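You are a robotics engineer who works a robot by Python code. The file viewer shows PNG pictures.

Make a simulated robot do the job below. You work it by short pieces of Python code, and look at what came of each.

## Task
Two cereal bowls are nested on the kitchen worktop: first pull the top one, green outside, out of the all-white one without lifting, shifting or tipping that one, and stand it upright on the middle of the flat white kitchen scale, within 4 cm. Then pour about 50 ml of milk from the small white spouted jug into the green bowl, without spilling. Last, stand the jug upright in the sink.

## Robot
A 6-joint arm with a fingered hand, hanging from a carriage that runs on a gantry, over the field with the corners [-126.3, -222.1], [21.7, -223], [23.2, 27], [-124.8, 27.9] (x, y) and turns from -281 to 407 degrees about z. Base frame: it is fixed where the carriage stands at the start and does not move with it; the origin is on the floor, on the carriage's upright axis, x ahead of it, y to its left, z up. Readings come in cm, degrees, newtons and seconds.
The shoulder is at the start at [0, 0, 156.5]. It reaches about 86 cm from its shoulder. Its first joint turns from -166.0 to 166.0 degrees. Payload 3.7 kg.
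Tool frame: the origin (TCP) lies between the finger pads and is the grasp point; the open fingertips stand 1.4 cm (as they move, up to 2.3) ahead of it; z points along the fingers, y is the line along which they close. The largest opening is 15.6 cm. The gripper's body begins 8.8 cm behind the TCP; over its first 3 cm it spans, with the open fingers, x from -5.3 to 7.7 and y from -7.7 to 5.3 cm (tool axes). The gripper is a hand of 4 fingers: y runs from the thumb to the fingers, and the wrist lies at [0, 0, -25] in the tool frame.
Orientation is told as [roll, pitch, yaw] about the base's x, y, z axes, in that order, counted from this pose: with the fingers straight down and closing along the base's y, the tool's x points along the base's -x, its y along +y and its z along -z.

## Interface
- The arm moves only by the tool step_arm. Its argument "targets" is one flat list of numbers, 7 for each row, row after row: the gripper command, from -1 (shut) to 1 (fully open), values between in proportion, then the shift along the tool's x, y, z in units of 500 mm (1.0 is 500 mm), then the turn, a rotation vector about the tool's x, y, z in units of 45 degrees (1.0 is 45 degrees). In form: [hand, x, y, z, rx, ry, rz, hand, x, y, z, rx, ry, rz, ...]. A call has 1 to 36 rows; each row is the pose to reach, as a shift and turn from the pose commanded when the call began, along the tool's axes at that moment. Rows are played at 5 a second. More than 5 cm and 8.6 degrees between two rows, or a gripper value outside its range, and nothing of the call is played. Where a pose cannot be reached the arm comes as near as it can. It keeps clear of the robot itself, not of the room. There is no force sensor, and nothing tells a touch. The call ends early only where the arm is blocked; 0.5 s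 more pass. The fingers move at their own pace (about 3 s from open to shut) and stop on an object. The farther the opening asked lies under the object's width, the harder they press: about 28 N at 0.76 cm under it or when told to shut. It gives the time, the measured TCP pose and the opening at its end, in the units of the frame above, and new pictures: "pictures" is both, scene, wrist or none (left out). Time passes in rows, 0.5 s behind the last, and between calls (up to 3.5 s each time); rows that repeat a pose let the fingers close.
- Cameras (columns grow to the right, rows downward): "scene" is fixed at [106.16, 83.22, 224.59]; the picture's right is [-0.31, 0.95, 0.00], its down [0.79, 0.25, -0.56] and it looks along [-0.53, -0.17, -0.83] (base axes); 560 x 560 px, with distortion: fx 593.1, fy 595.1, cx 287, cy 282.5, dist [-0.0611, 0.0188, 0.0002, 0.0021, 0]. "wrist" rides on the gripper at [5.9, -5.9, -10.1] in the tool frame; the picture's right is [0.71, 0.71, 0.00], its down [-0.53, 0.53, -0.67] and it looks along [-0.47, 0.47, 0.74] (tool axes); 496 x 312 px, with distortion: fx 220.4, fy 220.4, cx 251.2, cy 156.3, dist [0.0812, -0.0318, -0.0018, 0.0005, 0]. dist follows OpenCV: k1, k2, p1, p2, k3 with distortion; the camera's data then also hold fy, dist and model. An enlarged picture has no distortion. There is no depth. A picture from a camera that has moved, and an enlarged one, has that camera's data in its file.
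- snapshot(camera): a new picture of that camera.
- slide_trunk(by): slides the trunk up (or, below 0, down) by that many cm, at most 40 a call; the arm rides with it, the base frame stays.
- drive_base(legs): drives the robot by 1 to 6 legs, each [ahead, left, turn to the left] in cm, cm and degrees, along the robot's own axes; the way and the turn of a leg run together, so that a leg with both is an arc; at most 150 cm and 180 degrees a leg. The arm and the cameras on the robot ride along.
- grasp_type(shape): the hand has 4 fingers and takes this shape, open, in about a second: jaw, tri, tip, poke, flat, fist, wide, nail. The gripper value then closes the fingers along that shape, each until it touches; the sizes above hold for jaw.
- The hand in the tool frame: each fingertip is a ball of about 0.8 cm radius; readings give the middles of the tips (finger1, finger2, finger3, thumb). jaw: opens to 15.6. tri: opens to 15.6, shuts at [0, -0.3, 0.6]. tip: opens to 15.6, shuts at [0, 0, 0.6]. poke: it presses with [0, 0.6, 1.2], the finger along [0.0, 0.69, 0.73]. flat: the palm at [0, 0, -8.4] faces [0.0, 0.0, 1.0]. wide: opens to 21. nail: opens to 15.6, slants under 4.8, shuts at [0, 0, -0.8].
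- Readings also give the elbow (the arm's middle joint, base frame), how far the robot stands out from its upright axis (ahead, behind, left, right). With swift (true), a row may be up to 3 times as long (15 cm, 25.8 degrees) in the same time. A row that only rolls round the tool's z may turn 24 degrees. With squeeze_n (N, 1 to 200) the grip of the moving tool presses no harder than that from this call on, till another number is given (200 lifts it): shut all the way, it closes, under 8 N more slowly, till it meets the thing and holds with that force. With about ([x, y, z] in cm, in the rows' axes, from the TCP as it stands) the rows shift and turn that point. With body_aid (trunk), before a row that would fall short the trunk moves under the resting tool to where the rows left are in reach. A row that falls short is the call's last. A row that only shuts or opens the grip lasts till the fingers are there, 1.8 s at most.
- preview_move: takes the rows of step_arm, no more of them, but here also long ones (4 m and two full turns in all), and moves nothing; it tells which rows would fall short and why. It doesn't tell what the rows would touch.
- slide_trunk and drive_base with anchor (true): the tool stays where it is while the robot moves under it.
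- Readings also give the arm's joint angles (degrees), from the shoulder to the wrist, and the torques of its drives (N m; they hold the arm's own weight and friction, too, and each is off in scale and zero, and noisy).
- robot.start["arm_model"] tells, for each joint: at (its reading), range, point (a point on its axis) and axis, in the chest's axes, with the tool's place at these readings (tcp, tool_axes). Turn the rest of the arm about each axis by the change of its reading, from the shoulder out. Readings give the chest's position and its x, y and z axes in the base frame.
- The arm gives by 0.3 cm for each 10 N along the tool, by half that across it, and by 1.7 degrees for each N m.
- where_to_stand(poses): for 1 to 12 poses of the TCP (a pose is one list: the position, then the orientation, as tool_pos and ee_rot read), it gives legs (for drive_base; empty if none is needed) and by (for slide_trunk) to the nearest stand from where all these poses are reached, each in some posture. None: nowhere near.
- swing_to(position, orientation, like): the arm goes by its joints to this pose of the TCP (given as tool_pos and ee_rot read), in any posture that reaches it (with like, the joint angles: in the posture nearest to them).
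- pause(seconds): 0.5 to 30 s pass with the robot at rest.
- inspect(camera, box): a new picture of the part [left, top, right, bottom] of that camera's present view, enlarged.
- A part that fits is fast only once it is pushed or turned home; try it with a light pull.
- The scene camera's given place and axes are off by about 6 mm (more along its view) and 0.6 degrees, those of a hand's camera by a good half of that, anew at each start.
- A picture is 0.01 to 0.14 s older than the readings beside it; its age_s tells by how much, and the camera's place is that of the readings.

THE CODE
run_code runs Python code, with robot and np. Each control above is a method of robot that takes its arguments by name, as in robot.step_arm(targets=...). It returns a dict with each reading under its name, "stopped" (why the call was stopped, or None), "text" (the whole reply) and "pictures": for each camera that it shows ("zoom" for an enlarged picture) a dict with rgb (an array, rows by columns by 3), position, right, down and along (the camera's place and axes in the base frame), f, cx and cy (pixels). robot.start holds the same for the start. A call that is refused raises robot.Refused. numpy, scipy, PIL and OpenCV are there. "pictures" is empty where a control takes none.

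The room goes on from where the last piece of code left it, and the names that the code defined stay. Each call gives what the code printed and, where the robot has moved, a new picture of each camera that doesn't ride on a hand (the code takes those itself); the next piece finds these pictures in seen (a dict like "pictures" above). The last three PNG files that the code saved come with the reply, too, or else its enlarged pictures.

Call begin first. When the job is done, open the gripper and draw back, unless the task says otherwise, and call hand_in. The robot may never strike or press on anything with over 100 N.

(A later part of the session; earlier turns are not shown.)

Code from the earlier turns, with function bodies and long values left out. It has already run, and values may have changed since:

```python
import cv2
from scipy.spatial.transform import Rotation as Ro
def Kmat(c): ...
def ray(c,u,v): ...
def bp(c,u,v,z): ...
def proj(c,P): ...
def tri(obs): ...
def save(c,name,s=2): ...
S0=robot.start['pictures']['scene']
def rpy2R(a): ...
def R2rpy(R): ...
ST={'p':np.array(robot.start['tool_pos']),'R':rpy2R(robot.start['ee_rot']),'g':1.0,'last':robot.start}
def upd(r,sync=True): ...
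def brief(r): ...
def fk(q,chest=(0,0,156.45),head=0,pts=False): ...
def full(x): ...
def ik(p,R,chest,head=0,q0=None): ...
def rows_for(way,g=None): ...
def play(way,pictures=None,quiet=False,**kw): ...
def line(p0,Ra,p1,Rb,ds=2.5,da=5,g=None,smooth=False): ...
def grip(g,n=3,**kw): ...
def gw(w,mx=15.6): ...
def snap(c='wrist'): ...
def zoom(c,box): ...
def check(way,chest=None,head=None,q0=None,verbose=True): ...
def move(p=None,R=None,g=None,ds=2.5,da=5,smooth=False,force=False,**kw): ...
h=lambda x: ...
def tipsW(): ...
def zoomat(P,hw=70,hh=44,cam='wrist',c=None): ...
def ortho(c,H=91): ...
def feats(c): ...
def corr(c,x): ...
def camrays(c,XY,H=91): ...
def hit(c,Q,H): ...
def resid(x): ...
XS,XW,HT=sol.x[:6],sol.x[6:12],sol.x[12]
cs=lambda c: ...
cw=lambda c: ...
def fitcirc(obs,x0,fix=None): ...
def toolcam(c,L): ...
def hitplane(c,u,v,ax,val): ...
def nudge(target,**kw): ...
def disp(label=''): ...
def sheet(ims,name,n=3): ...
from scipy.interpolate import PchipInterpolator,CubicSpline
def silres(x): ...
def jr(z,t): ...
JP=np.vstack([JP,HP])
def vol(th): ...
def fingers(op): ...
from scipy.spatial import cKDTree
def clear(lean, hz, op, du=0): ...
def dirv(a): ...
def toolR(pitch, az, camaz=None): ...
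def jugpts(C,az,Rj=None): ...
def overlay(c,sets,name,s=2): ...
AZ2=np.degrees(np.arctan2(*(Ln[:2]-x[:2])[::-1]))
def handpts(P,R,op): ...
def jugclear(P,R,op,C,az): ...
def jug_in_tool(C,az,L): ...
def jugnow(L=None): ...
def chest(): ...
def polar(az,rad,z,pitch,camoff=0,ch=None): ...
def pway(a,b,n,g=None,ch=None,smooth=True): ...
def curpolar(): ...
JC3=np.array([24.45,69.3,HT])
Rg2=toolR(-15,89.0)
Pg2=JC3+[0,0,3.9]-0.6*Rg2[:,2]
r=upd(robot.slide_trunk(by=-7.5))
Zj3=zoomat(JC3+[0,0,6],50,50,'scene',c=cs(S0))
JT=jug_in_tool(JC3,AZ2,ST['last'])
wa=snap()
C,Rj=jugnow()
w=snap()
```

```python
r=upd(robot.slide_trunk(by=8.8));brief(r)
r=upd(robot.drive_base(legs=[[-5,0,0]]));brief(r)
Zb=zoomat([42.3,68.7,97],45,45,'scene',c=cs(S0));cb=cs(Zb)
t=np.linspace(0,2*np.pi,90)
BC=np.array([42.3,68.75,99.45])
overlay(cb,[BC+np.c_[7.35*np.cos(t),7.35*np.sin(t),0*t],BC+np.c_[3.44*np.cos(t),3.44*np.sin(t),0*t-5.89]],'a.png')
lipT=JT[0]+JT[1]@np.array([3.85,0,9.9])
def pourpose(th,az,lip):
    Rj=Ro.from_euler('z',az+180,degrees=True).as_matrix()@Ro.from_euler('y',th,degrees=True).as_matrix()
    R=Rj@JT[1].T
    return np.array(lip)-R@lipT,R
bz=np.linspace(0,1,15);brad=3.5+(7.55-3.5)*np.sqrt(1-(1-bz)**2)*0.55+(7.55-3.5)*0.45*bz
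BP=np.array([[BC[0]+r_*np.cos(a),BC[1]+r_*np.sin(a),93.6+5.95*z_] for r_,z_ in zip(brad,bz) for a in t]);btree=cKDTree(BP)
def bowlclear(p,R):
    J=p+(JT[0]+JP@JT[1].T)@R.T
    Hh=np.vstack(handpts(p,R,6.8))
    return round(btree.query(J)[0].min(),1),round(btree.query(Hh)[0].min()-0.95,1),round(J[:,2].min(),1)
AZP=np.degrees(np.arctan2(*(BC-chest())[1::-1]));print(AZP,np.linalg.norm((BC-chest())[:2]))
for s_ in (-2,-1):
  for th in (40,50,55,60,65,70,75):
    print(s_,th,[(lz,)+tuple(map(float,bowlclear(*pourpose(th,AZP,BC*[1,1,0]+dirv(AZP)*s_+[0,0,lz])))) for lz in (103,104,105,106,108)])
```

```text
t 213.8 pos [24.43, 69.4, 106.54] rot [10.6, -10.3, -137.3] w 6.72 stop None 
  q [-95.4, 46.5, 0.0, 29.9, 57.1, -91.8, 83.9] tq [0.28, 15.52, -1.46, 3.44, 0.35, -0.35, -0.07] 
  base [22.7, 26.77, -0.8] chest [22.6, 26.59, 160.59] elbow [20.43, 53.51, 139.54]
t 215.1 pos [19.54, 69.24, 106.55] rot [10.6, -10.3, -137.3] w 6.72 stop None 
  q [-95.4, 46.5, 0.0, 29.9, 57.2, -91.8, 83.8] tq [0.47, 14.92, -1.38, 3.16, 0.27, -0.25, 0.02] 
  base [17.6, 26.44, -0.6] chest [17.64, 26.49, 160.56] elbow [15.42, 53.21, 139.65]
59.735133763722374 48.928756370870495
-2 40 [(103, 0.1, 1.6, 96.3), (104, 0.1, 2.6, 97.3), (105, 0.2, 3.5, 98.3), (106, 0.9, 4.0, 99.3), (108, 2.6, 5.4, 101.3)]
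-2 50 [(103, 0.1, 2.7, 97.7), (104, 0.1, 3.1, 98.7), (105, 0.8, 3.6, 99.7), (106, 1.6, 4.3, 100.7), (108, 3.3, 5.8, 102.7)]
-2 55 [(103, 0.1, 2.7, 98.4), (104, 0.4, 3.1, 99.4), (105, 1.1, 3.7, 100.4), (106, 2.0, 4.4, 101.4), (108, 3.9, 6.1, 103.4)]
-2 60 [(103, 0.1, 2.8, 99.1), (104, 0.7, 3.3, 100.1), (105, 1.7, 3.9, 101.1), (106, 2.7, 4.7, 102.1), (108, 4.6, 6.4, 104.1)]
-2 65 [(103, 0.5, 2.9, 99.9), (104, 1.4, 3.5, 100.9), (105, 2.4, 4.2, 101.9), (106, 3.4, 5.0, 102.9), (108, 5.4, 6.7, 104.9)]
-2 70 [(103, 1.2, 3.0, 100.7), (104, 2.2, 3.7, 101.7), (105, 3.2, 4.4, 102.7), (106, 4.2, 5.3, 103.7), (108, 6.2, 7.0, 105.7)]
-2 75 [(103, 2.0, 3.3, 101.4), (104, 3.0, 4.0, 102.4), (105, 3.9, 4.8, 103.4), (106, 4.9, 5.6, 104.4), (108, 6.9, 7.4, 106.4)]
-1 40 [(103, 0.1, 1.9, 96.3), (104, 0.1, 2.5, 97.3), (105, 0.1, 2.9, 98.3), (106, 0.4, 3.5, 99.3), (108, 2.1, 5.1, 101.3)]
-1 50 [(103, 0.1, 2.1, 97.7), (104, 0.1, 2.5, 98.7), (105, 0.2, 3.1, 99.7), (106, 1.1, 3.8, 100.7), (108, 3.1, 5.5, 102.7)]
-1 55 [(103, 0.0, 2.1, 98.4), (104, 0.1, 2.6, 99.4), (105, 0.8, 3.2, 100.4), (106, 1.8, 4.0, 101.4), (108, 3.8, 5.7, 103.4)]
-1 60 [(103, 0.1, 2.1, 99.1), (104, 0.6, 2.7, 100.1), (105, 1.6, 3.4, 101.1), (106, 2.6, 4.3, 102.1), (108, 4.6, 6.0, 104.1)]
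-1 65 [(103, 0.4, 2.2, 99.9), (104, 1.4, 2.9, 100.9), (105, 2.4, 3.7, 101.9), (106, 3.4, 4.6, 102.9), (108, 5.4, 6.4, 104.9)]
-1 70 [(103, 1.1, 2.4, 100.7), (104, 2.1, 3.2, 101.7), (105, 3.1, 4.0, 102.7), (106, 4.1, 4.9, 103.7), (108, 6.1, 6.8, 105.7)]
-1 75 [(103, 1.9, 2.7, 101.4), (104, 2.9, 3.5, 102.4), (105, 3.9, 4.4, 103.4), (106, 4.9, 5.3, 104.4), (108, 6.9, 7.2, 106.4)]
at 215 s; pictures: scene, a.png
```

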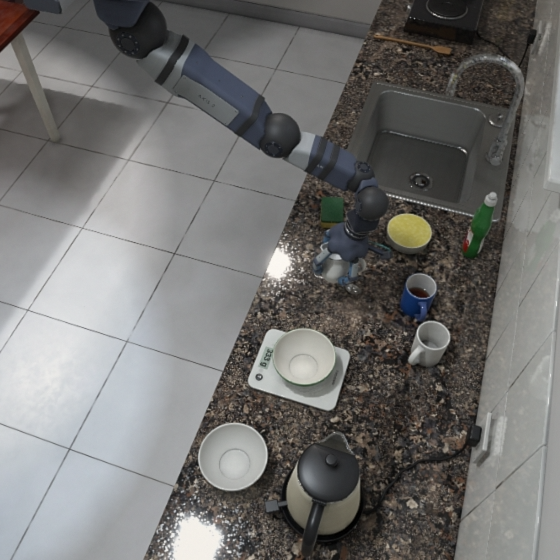

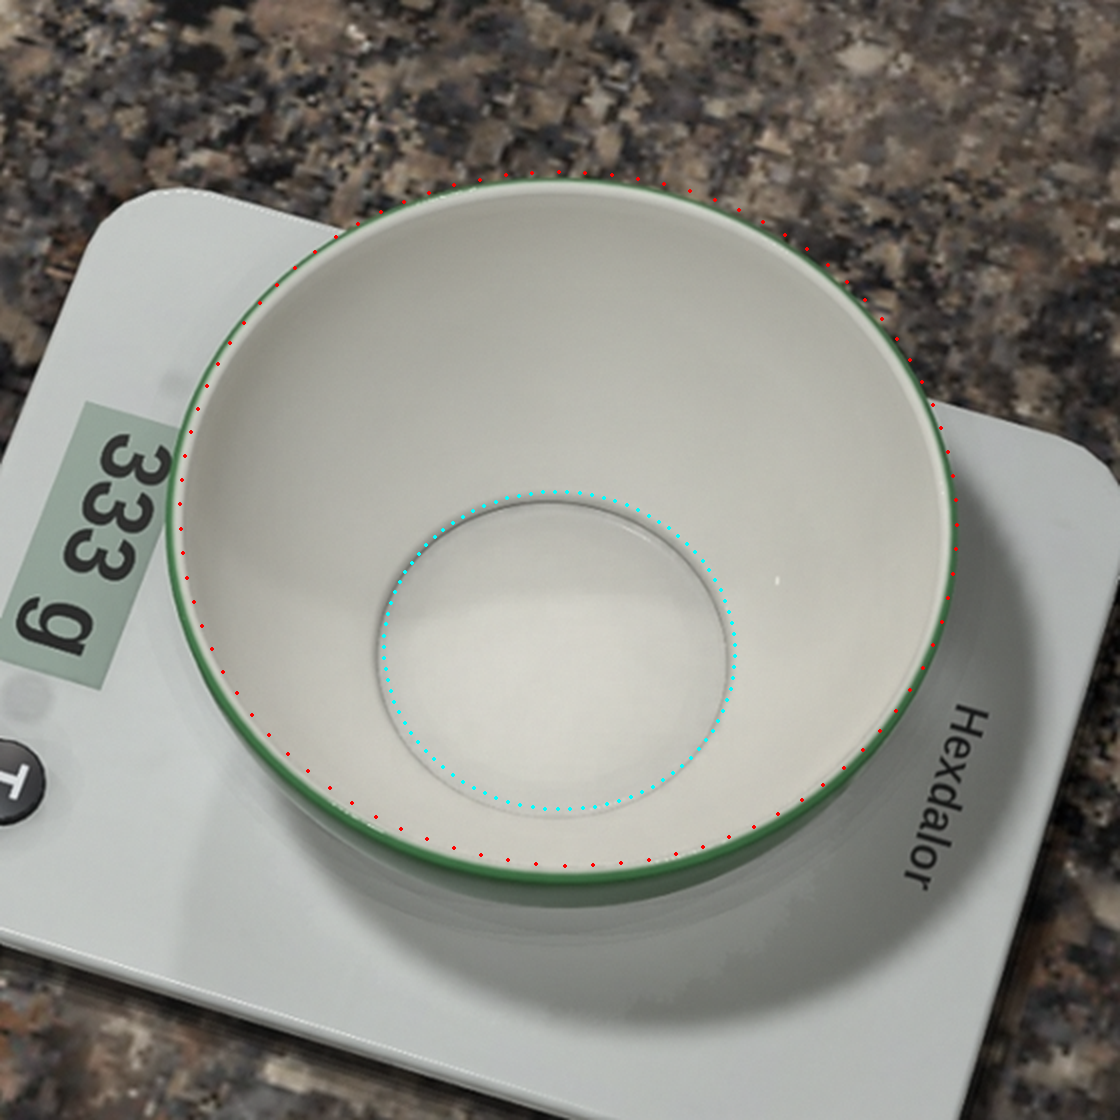

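```python
BC=np.array([42.5,68.7,99.45]);BP=np.array([[BC[0]+r_*np.cos(a),BC[1]+r_*np.sin(a),93.6+5.95*z_] for r_,z_ in zip(brad,bz) for a in t]);btree=cKDTree(BP)
AZP=np.degrees(np.arctan2(*(BC-chest())[1::-1]))
LZ=PchipInterpolator([0,25,40,50,55,60,65,70,75,90],[113,111,107.9,106.2,105.4,104.6,103.9,103.2,102.7,102.3])
SP=-1.3
def pp(th): return pourpose(th,AZP,BC*[1,1,0]+dirv(AZP)*SP+[0,0,float(LZ(th))])
lip0=ST['p']+ST['R']@lipT;print(lip0)
p1,R1=pourpose(25,88,[lip0[0],lip0[1]+1,112])
p2,R2=pourpose(25,AZP,BC*[1,1,0]+dirv(AZP)*SP+[0,0,112])
w1=line(ST['p'],ST['R'],p1,R1,1,1.6,smooth=True)
w2=line(p1,R1,p2,R2,1.05,2,smooth=True)
p3,R3=pp(25)
w3=line(p2,R2,p3,R3,0.3,2)+[(*pp(th),-1) for th in 25+20*(.5-.5*np.cos(np.linspace(0,np.pi,25)[1:]))]
w4=[(*pp(th),-1) for th in np.arange(45,80,2.)]
e,Q=check(w1+w2+w3+w4);print(len(w1),len(w2),len(w3));print(Q[::6].round(0))
print(np.min([bowlclear(a,b) for a,b,_ in w1+w2+w3+w4],0))
if e<0.2:
    play(w1);play(w2);play(w3)
    C,Rj=jugnow()
    w=snap();overlay(corr(w,XW),jugpts(C,0,Rj),'a.png')
    Zb=zoomat([42.3,68.7,102],60,60,'scene',c=cs(S0));overlay(cs(Zb),jugpts(C,0,Rj),'b.png')
```

```text
[ 19.48  65.47 111.9 ]
ik worst 0.36 qmin [-97.94   5.42   0.    30.07 -19.03 -91.75  60.  ] qmax [-59.65  46.31   0.    75.19  84.    -8.96 151.09] maxstep 26.989289559115615
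25 38 28
[[-95.  46.   0.  30.  57. -92.  84.]
 [-96.  44.   0.  36.  68. -91.  74.]
 [-97.  40.   0.  49.  84. -90.  60.]
 [-98.  33.   0.  63.  84. -89.  61.]
 [-98.  31.   0.  69.  84. -89.  61.]
 [-96.  31.   0.  69.  84. -89.  61.]
 [-91.  31.   0.  69.  80. -89.  64.]
 [-83.  30.   0.  69.  65. -89.  78.]
 [-72.  29.   0.  70.  33. -89. 107.]
 [-61.  32.   0.  65.  -9. -87. 143.]
 [-60.  34.   0.  61.  -2. -85. 138.]
 [-60.  35.   0.  58.  -1. -82. 137.]
 [-60.  32.   0.  61.  -1. -81. 137.]
 [-60.  27.   0.  67.  -1. -74. 136.]
 [-60.  22.   0.  71.  -1. -66. 136.]
 [-60.  20.   0.  73.  -1. -62. 136.]
 [-60.  14.   0.  75.  -0. -49. 136.]
 [-60.   9.   0.  73.  -0. -30. 136.]
 [-60.   5.   0.  68.  -0.  -9. 136.]]
[  1.2   2.7 100.7]
at 215 s; pictures: none, as the robot has not moved
```

```python
ch=chest();radP=np.linalg.norm((BC-ch)[:2])+SP
def lp(az,rad,z): 
    p=ch+dirv(az)*rad;p[2]=z;return p
p1,R1=pourpose(25,87.5,lp(87.5,radP+1.5,111.6))
w1=line(ST['p'],ST['R'],p1,R1,1,1.6,smooth=True)
ts=.5-.5*np.cos(np.linspace(0,np.pi,33)[1:])
w2=[(*pourpose(25,87.5+(AZP-87.5)*s,lp(87.5+(AZP-87.5)*s,radP+1.5*(1-s),111.6)),-1) for s in ts]
p3,R3=pp(25)
w3=line(w2[-1][0],w2[-1][1],p3,R3,0.2,2)+[(*pp(th),-1) for th in 25+20*(.5-.5*np.cos(np.linspace(0,np.pi,25)[1:]))]
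e,Q=check(w1+w2+w3+w4);print(len(w1),len(w2),len(w3));print(Q[::6].round(0))
print(np.min([bowlclear(a,b) for a,b,_ in w1+w2+w3],0))
if e<0.2:
    play(w1);play(w2);play(w3)
    C,Rj=jugnow()
    w=snap();overlay(corr(w,XW),jugpts(C,0,Rj),'a.png')
    Zb=zoomat([42.3,68.7,102],60,60,'scene',c=cs(S0));overlay(cs(Zb),jugpts(C,0,Rj),'b.png')
```

```text
ik worst 0.0 qmin [-95.35   5.42   0.    30.06  -8.86 -91.75  84.59] qmax [-59.71  46.32   0.    75.19  56.35  -8.96 142.66] maxstep 29.848416457442465
25 32 27
[[-95.  46.   0.  30.  56. -92.  85.]
 [-95.  45.   0.  36.  53. -91.  88.]
 [-92.  39.   0.  49.  31. -90. 108.]
 [-88.  38.   0.  53.  -2. -84. 137.]
 [-88.  38.   0.  52.  -1. -81. 137.]
 [-85.  38.   0.  53.  -1. -81. 137.]
 [-79.  37.   0.  55.  -1. -82. 137.]
 [-71.  36.   0.  57.  -1. -83. 137.]
 [-64.  35.   0.  58.  -2. -83. 137.]
 [-60.  35.   0.  59.  -2. -84. 137.]
 [-60.  35.   0.  58.  -1. -82. 137.]
 [-60.  31.   0.  62.  -1. -80. 137.]
 [-60.  26.   0.  68.  -1. -72. 136.]
 [-60.  21.   0.  72.  -1. -65. 136.]
 [-60.  20.   0.  73.  -1. -62. 136.]
 [-60.  13.   0.  75.  -0. -46. 136.]
 [-60.   8.   0.  73.  -0. -26. 136.]]
[  1.7   4.5 101. ]
t 221.1 pos [20.1, 81.31, 108.44] rot [-7.3, 7.0, -138.7] w 6.76 stop None 
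  q [-88.0, 38.6, 0.0, 52.0, 0.1, -80.4, 135.6] tq [0.35, 15.31, -1.3, 4.85, 0.18, 0.5, -0.02] 
  base [17.58, 26.44, -0.6] chest [17.67, 26.42, 160.68] elbow [18.6, 50.37, 136.14]
  err [0.04 0.01 0.1 ] 0.21
t 228.0 pos [44.8, 72.38, 108.41] rot [-7.6, 7.0, -166.8] w 6.74 stop None 
  q [-59.5, 34.5, 0.0, 59.6, -2.9, -83.7, 138.1] tq [0.43, 15.11, -1.23, 4.46, 0.17, 0.55, 0.01] 
  base [17.58, 26.44, -0.6] chest [17.66, 26.42, 160.68] elbow [29.07, 45.42, 134.84]
  err [ 0.05 -0.08  0.07] 0.11
t 233.4 pos [45.08, 73.13, 105.98] rot [-22.7, 20.3, -170.3] w 6.74 stop None 
  q [-59.7, 19.9, 0.0, 72.7, -1.2, -62.5, 136.6] tq [0.26, 11.9, -1.34, 5.29, 0.16, 1.23, 0.0] 
  base [17.58, 26.44, -0.6] chest [17.66, 26.42, 160.68] elbow [25.18, 39.29, 129.84]
  err [-0.06  0.01  0.08] 0.24
at 234 s; pictures: scene, a.png, b.png
```

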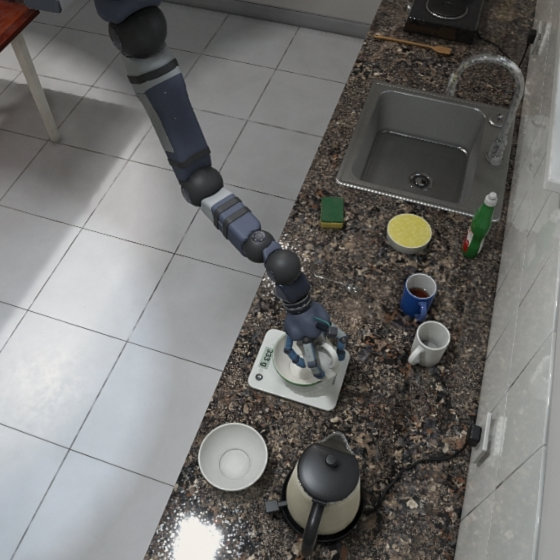

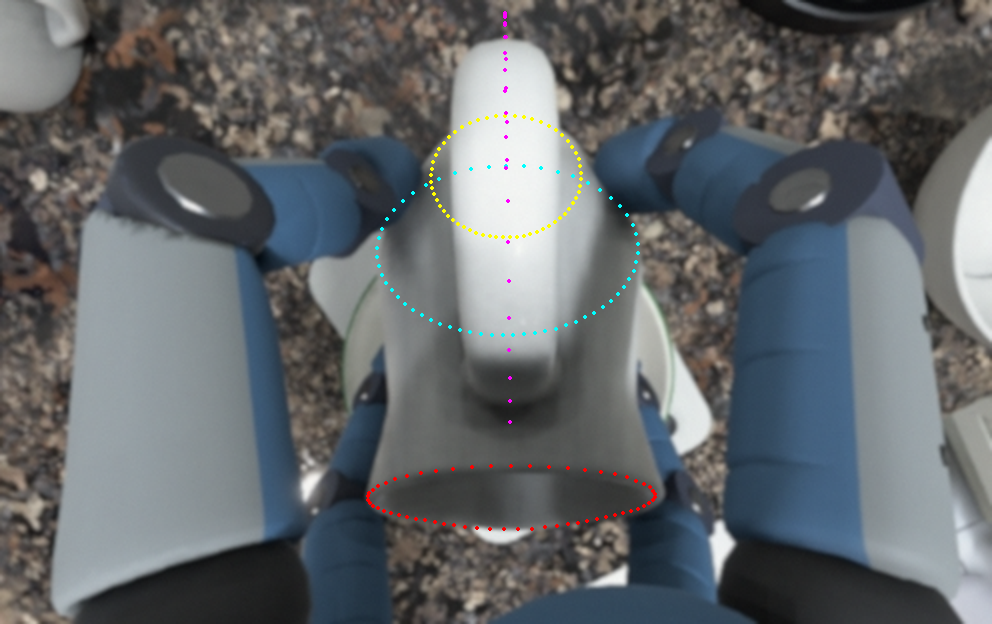

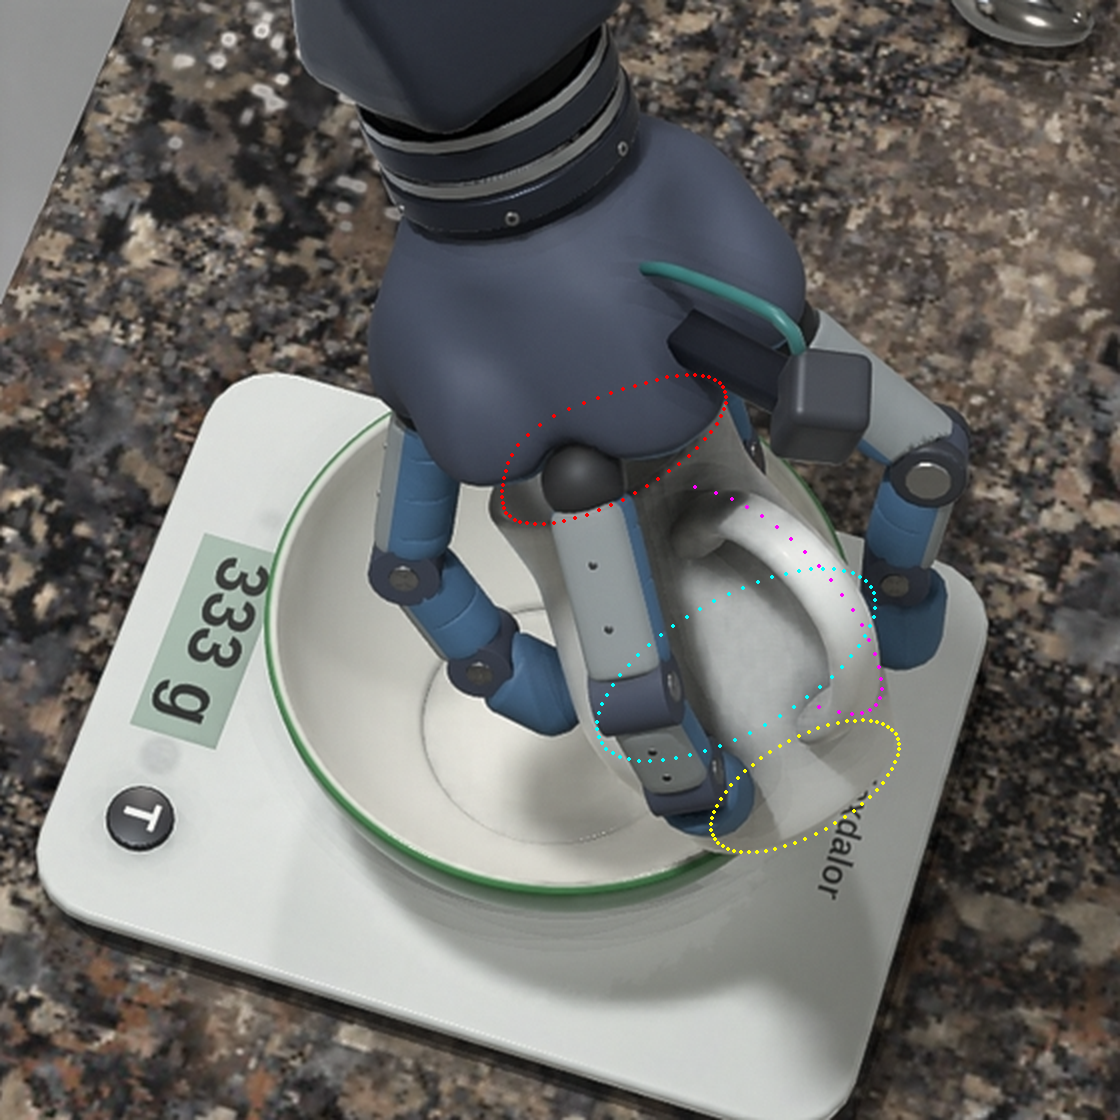

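```python
TH=45.
def tilt(to,rate=0.6):
    global TH
    n=int(max(2,np.ceil(abs(to-TH)/rate)))
    way=[(*pp(th),-1) for th in np.linspace(TH,to,n+1)[1:]]
    r=play(way,quiet=True);TH=to
    return r
def dig(im):
    g_=cv2.cvtColor(im,cv2.COLOR_RGB2GRAY)[45:105,45:200].astype(float);return g_<(np.percentile(g_,90)+np.percentile(g_,5))/2
ref=disp('45');ims=[ref]
for to in (49,52,54,56,58,60,62):
    r=tilt(to);robot.pause(seconds=1.0)
    im=disp(to);ims.append(im);ch_=(dig(im)!=dig(ref)).sum();print(to,r['clock'],ch_,np.degrees(np.arccos(jugnow()[1][2,2])).round(1))
    if ch_>150: break
sheet(ims,'c.png')
w=snap();save(w,'a.png')
Zb=zoomat([42.3,68.7,100],50,50,'scene',c=cs(S0));save(Zb,'b.png')
```

```text
49 236.5 6 48.8
52 238.9 6 51.9
54 241.1 14 54.1
56 243.3 12 55.7
58 245.6 4 58.1
60 247.6 3 59.7
62 249.7 10 61.8
at 251 s; pictures: scene, c.png, a.png, b.png
```

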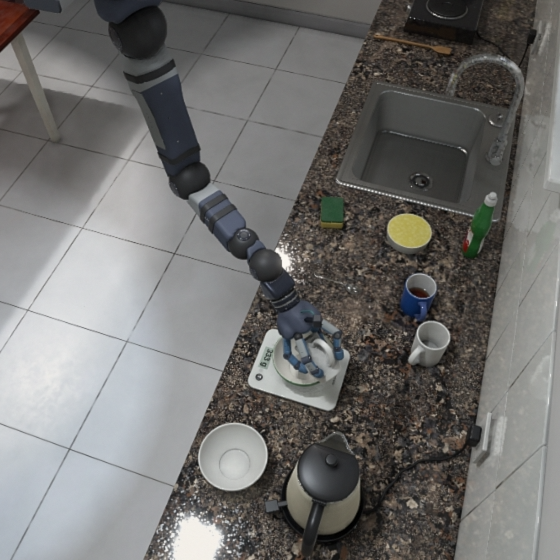

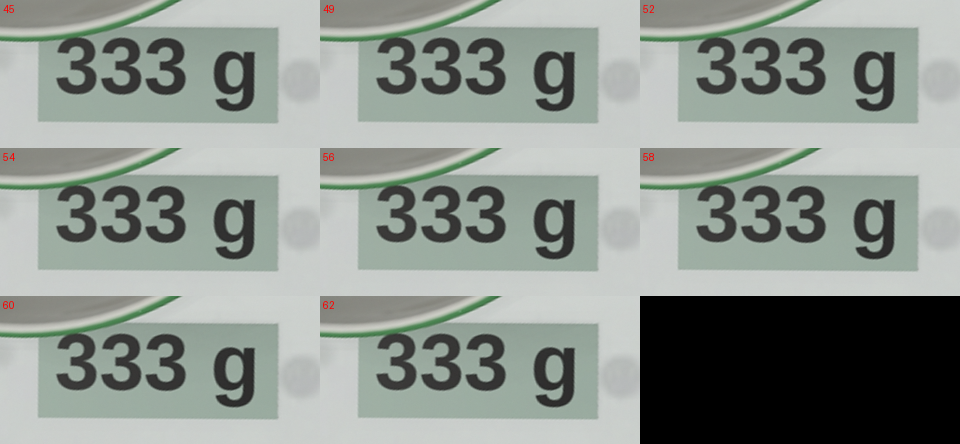

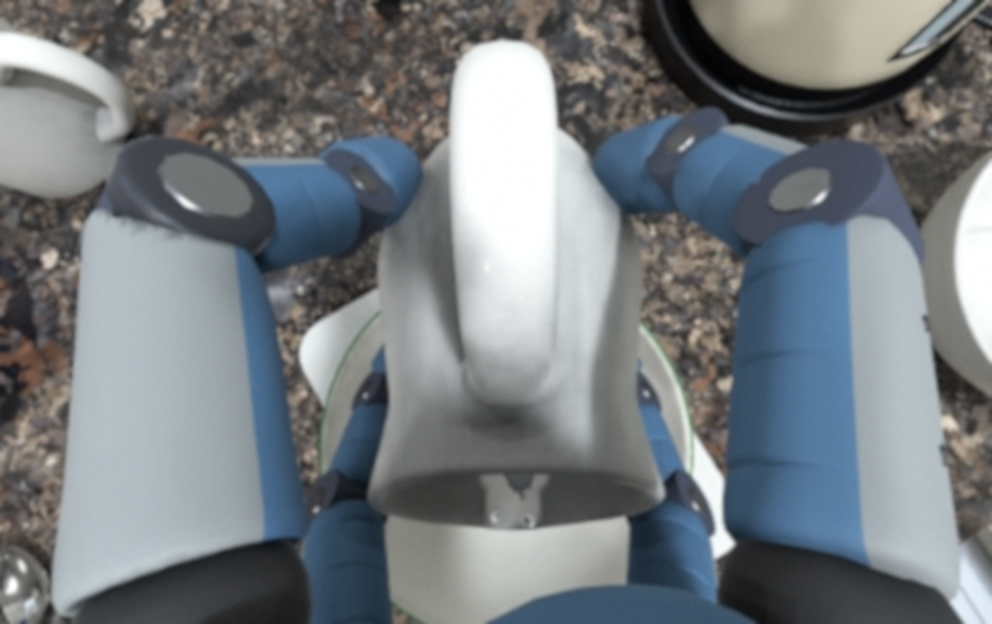

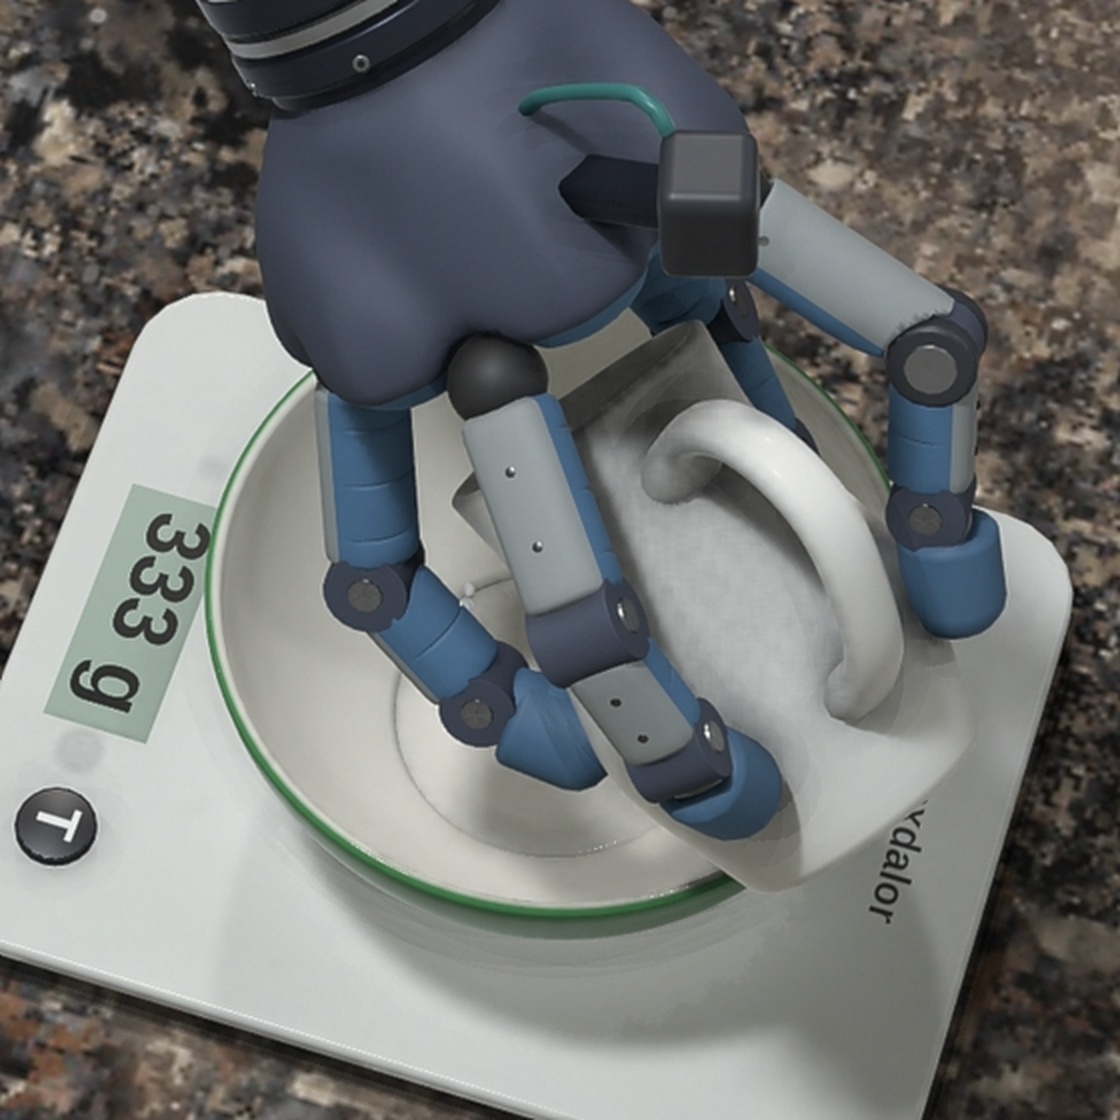

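```python
ims=[disp('62 later')]
for to in (64,65.5):
    r=tilt(to);ims.append(disp(f'{to} t{r["clock"]}'))
    if to==64: Zb=zoomat([42.3,68.7,100],40,40,'scene',c=cs(S0));save(Zb,'b.png')
    for k in range(2):
        r=robot.pause(seconds=1.0);ims.append(disp(f'{to} t{r["clock"]}'))
sheet(ims,'c.png')
w=snap();save(w,'a.png')
```

```text
at 258 s; pictures: scene, b.png, c.png, a.png
```

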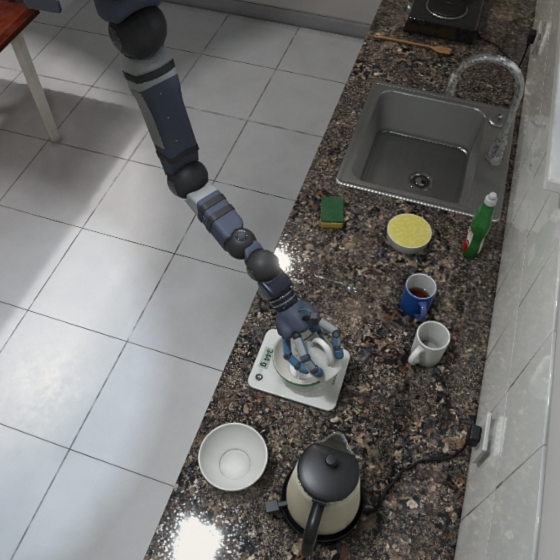

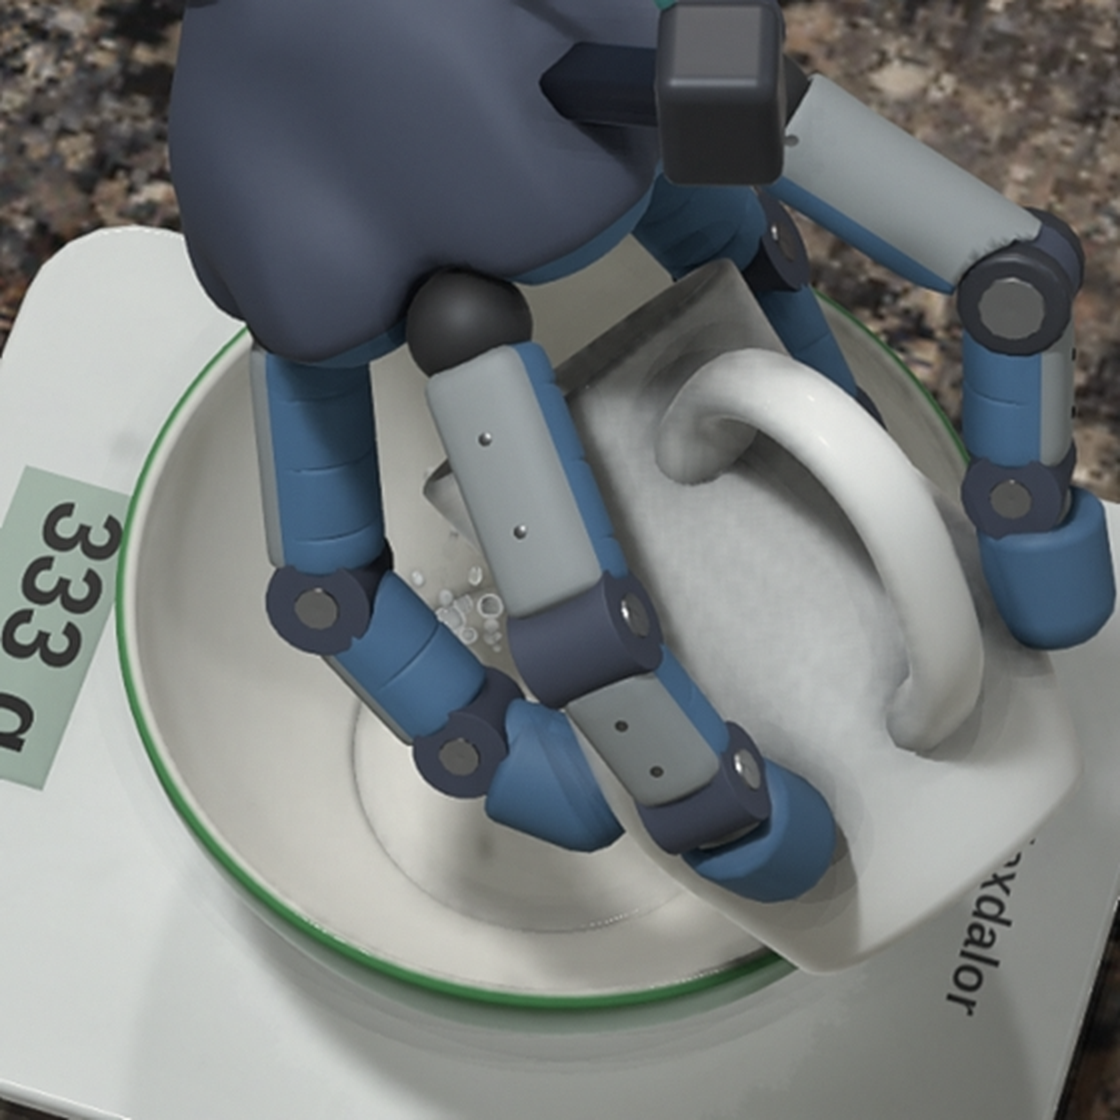

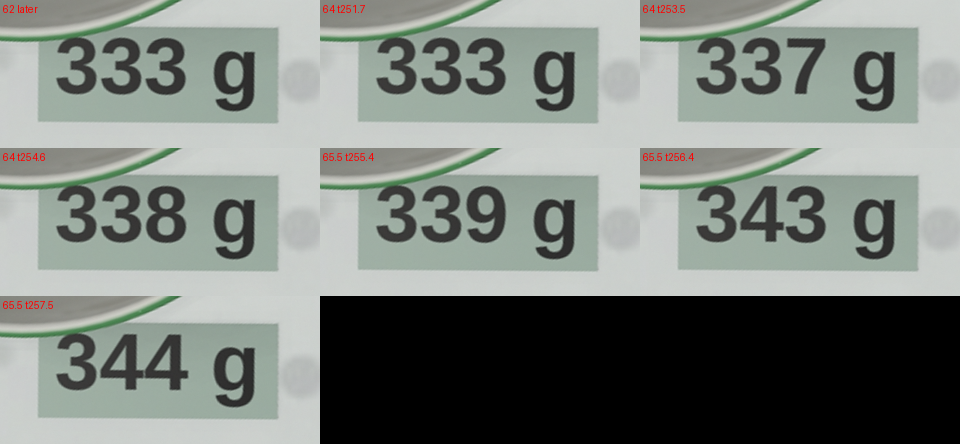

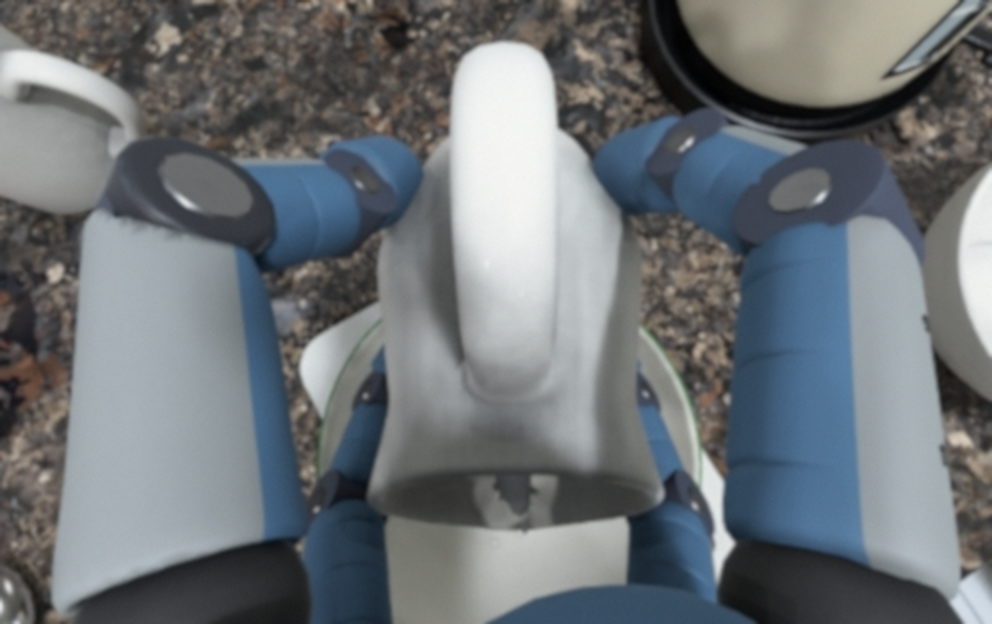

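```python
ims=[disp('65.5 later')]
SP=-0.7
p_,R_=pp(TH);move(p_,R_,ds=0.12,quiet=True)
r=tilt(70,rate=0.35);ims.append(disp(f'70 t{r["clock"]}'))
Zb=zoomat([42.3,68.7,100],45,45,'scene',c=cs(S0));save(Zb,'b.png')
for k in range(3):
    r=robot.pause(seconds=1.0);ims.append(disp(f'70 t{r["clock"]}'))
sheet(ims,'c.png')
```

```text
at 267 s; pictures: scene, b.png, c.png
```

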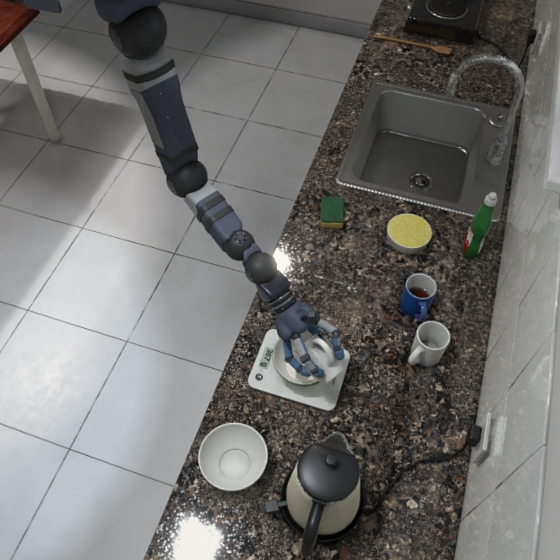

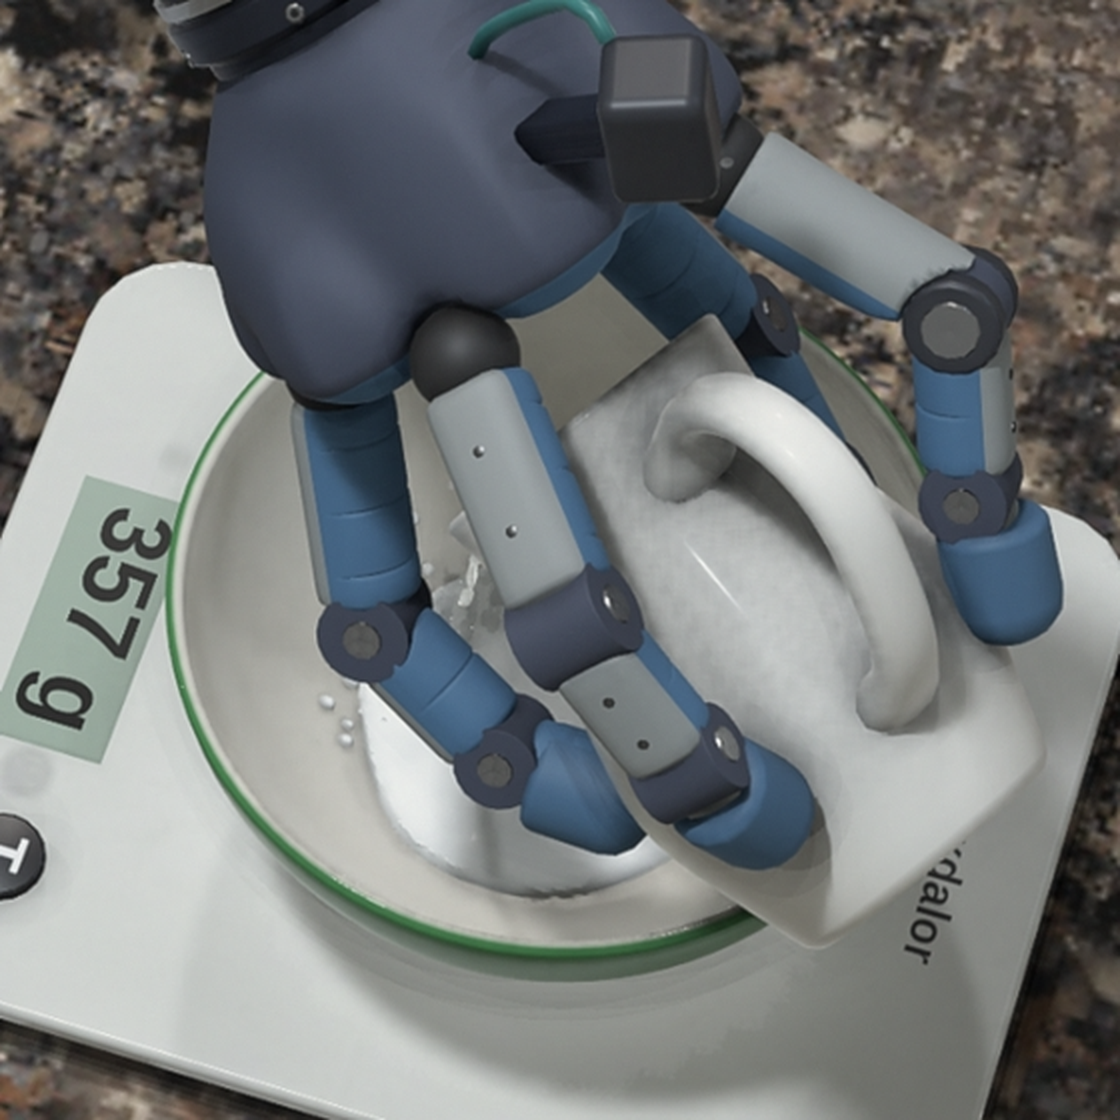

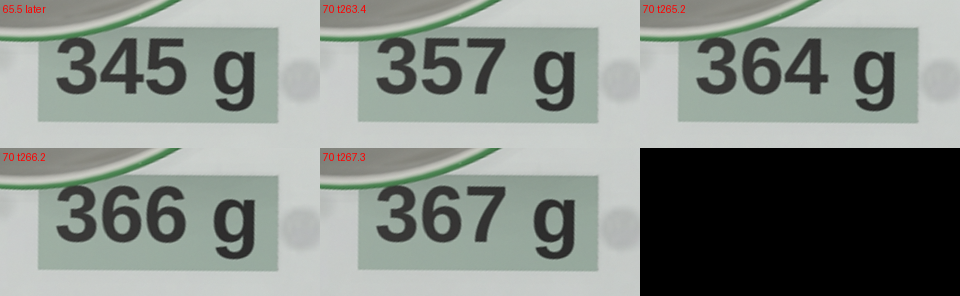

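```python
ims=[disp('70 later')]
r=tilt(72.5,rate=0.3);ims.append(disp(f'72.5 t{r["clock"]}'))
for k in range(4):
    r=robot.pause(seconds=1.0);ims.append(disp(f'72.5 t{r["clock"]}'))
sheet(ims,'c.png')
```

```text
at 277 s; pictures: scene, c.png
```

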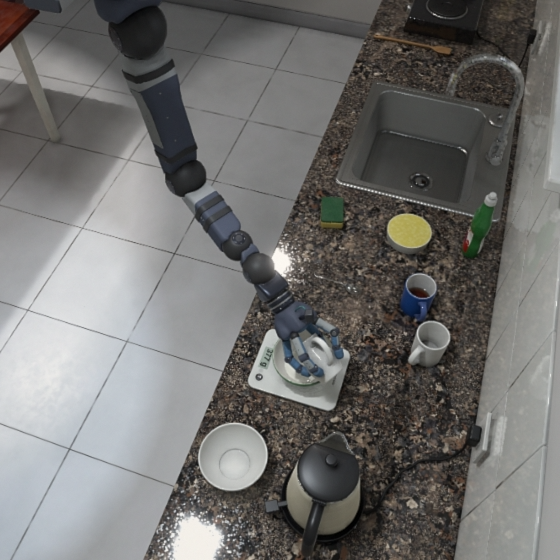

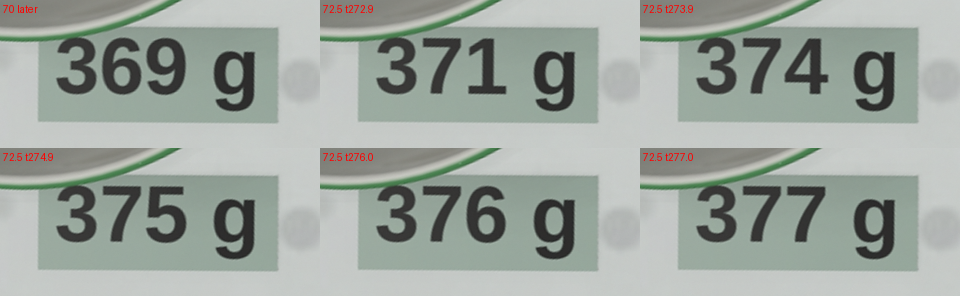

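```python
ims=[disp('72.5 later')]
r=tilt(74.2,rate=0.3);ims.append(disp(f'74.2 t{r["clock"]}'))
for k in range(4):
    r=robot.pause(seconds=1.0);ims.append(disp(f'74.2 t{r["clock"]}'))
r=tilt(66,rate=1.2);ims.append(disp(f'66 t{r["clock"]}'))
r=robot.pause(seconds=3.0);ims.append(disp(f'66 t{r["clock"]}'))
sheet(ims,'c.png')
```

```text
at 289 s; pictures: scene, c.png
```

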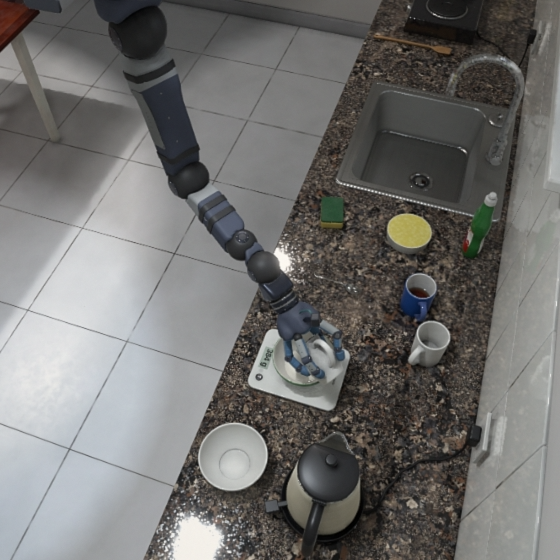

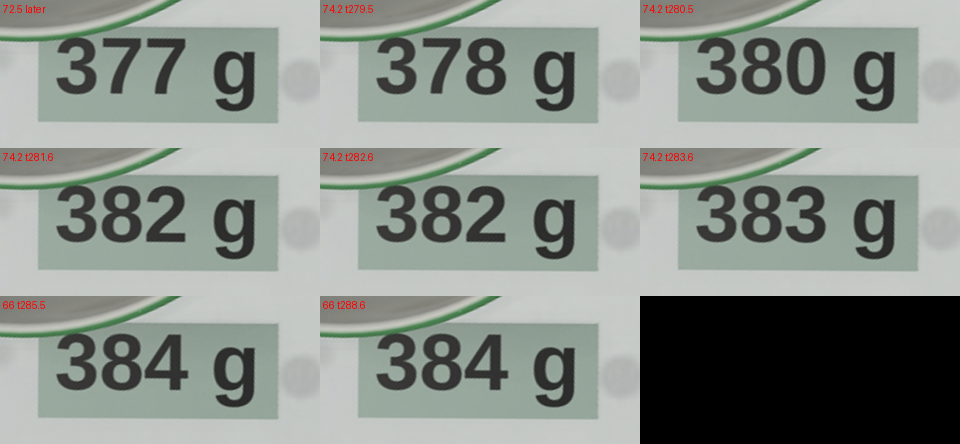

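```python
tilt(45,rate=1.2);robot.pause(seconds=2)
tilt(30,rate=1.2);robot.pause(seconds=2)
ch=chest();radP=np.linalg.norm((BC-ch)[:2])+SP
p2,R2=pourpose(30,AZP,lp(AZP,radP,112.0))
w1=line(ST['p'],ST['R'],p2,R2,0.5,2,smooth=True)
ts=.5-.5*np.cos(np.linspace(0,np.pi,31)[1:])
w2=[(*pourpose(30,AZP+(90-AZP)*s,lp(AZP+(90-AZP)*s,radP-3*s,112.0)),-1) for s in ts]
pe,Re=w2[-1][0],w2[-1][1]
w3=[(pe,Re@Ro.from_euler('z',-180*s,degrees=True).as_matrix(),-1) for s in .5-.5*np.cos(np.linspace(0,np.pi,46)[1:])]
e,Q=check(w1+w2+w3);print(Q[::8].round(0),Q[-1].round(0))
print(np.min([bowlclear(a,b) for a,b,_ in w1+w2+w3],0),[round(np.degrees(np.arccos((b@JT[1])[2,2]))) for a,b,_ in w3[::5]],(w3[-1][1]@JT[1])[:,2])
if e<0.2:
    play(w1,quiet=True);play(w2)
    Zb=zoomat([42.3,68.7,95],65,65,'scene',c=cs(S0));save(Zb,'b.png')
```

```text
ik worst 0.0 qmin [-89.51  25.89   0.    60.98  -5.9  -85.94 -39.3 ] qmax [-59.75  32.02   0.    75.32  -0.84 -77.75 140.7 ] maxstep 6.281909406450453
[[-60.  32.   0.  61.  -1. -78. 137.]
 [-60.  32.   0.  65.  -2. -82. 137.]
 [-69.  30.   0.  68.  -2. -83. 137.]
 [-81.  28.   0.  72.  -3. -85. 139.]
 [-89.  26.   0.  75.  -6. -86. 140.]
 [-90.  26.   0.  75.  -6. -86. 135.]
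 [-90.  26.   0.  75.  -6. -86. 106.]
 [-90.  26.   0.  75.  -6. -86.  60.]
 [-90.  26.   0.  75.  -6. -86.  11.]
 [-90.  26.   0.  75.  -6. -86. -26.]
 [-90.  26.   0.  75.  -6. -86. -39.]] [-90.  26.   0.  75.  -6. -86. -39.]
[  3.4   6.6 102.4] [30, 30, 29, 27, 23, 17, 10, 5, 1] [ 0.   -0.01  1.  ]
t 307.5 pos [17.72, 77.78, 109.42] rot [-11.1, 10.4, -137.0] w 6.73 stop None 
  q [-88.7, 26.2, 0.0, 75.5, -10.1, -86.5, 144.3] tq [0.29, 12.62, -1.32, 5.02, 0.16, 0.59, 0.02] 
  base [17.58, 26.44, -0.6] chest [17.61, 26.53, 160.52] elbow [18.19, 44.93, 131.47]
  err [0.02 0.08 0.17] 0.18
at 308 s; pictures: scene, b.png
```

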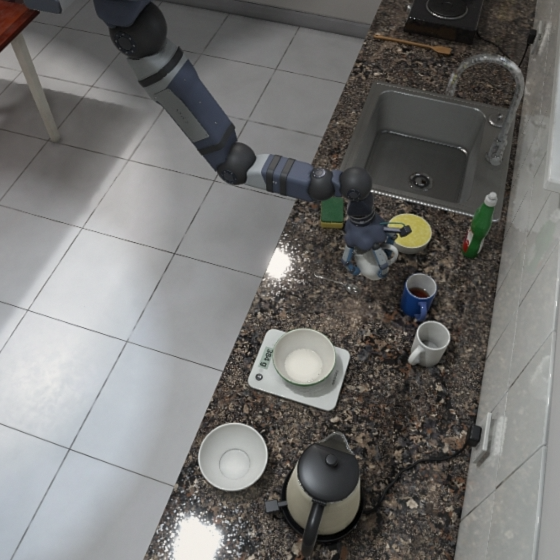

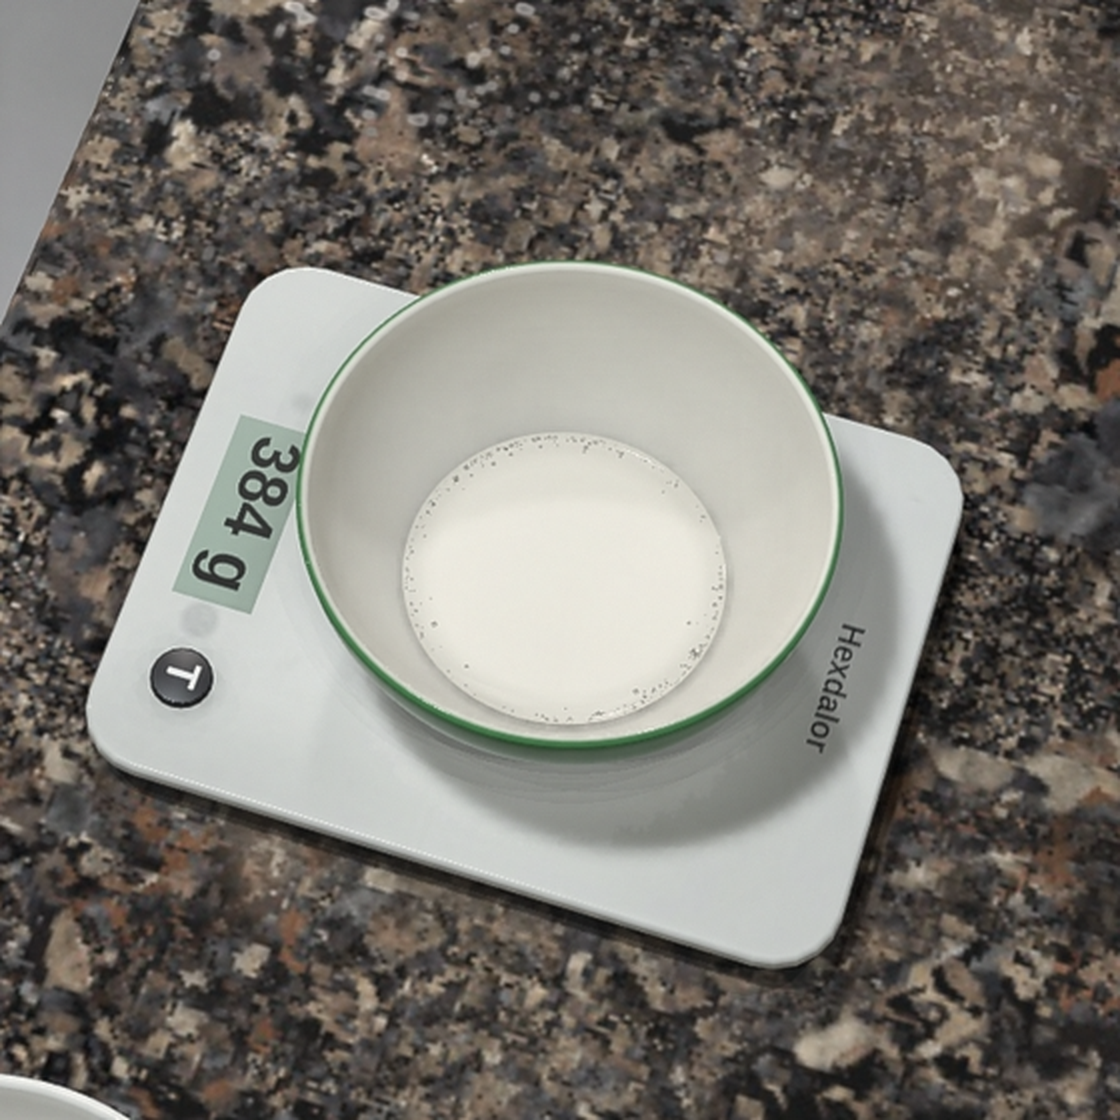

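```python
w3=[(pe,Re@Ro.from_euler('z',-180*s,degrees=True).as_matrix(),-1) for s in .5-.5*np.cos(np.linspace(0,np.pi,37)[1:])]
play(w3)
r=upd(robot.drive_base(legs=[[0,-9,0]]));brief(r)
C,Rj=jugnow();print(C,Rj[:,2])
r=upd(robot.drive_base(legs=[[-38,0,0]]));brief(r)
r=upd(robot.drive_base(legs=[[-38.5,0,0]]));brief(r)
C,Rj=jugnow();print(C,Rj[:,2])
w=snap();overlay(corr(w,XW),jugpts(C,0,Rj),'a.png')
```

```text
t 314.8 pos [17.82, 77.66, 109.39] rot [11.3, -10.3, 42.9] w 6.73 stop None 
  q [-87.5, 26.3, 0.0, 75.5, -17.5, -86.4, -29.4] tq [0.32, 13.03, -1.31, 4.64, 0.28, 0.46, 0.02] 
  base [17.58, 26.44, -0.6] chest [17.61, 26.53, 160.57] elbow [18.77, 44.62, 131.65]
  err [ 0.12 -0.04  0.14] 0.3
t 316.1 pos [17.64, 68.85, 109.58] rot [11.3, -10.3, 42.8] w 6.73 stop None 
  q [-87.5, 26.3, 0.0, 75.5, -17.5, -86.4, -29.3] tq [0.66, 13.21, -1.23, 4.55, 0.11, 0.54, 0.1] 
  base [17.32, 17.84, -0.6] chest [17.72, 17.58, 160.73] elbow [18.58, 36.16, 131.6]
[ 17.63  68.81 105.03] [ 0.01 -0.01  1.  ]
t 318.6 pos [-20.0, 69.25, 109.58] rot [11.3, -10.3, 42.8] w 6.73 stop None 
  q [-87.5, 26.2, 0.0, 75.7, -17.5, -86.6, -29.4] tq [0.63, 13.32, -1.29, 4.82, 0.07, 0.66, 0.04] 
  base [-20.51, 18.41, -0.7] chest [-20.13, 18.1, 160.53] elbow [-19.27, 36.31, 131.84]
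t 321.7 pos [-59.03, 69.62, 109.53] rot [11.4, -10.3, 43.0] w 6.73 stop None 
  q [-87.4, 26.2, 0.0, 75.9, -17.8, -86.7, -29.1] tq [0.28, 12.83, -1.29, 4.59, 0.15, 0.56, 0.07] 
  base [-59.2, 18.11, -0.3] chest [-59.13, 18.45, 160.56] elbow [-58.27, 36.5, 131.76]
[-59.04  69.59 104.98] [ 0.01 -0.01  1.  ]
at 322 s; pictures: scene, a.png
```

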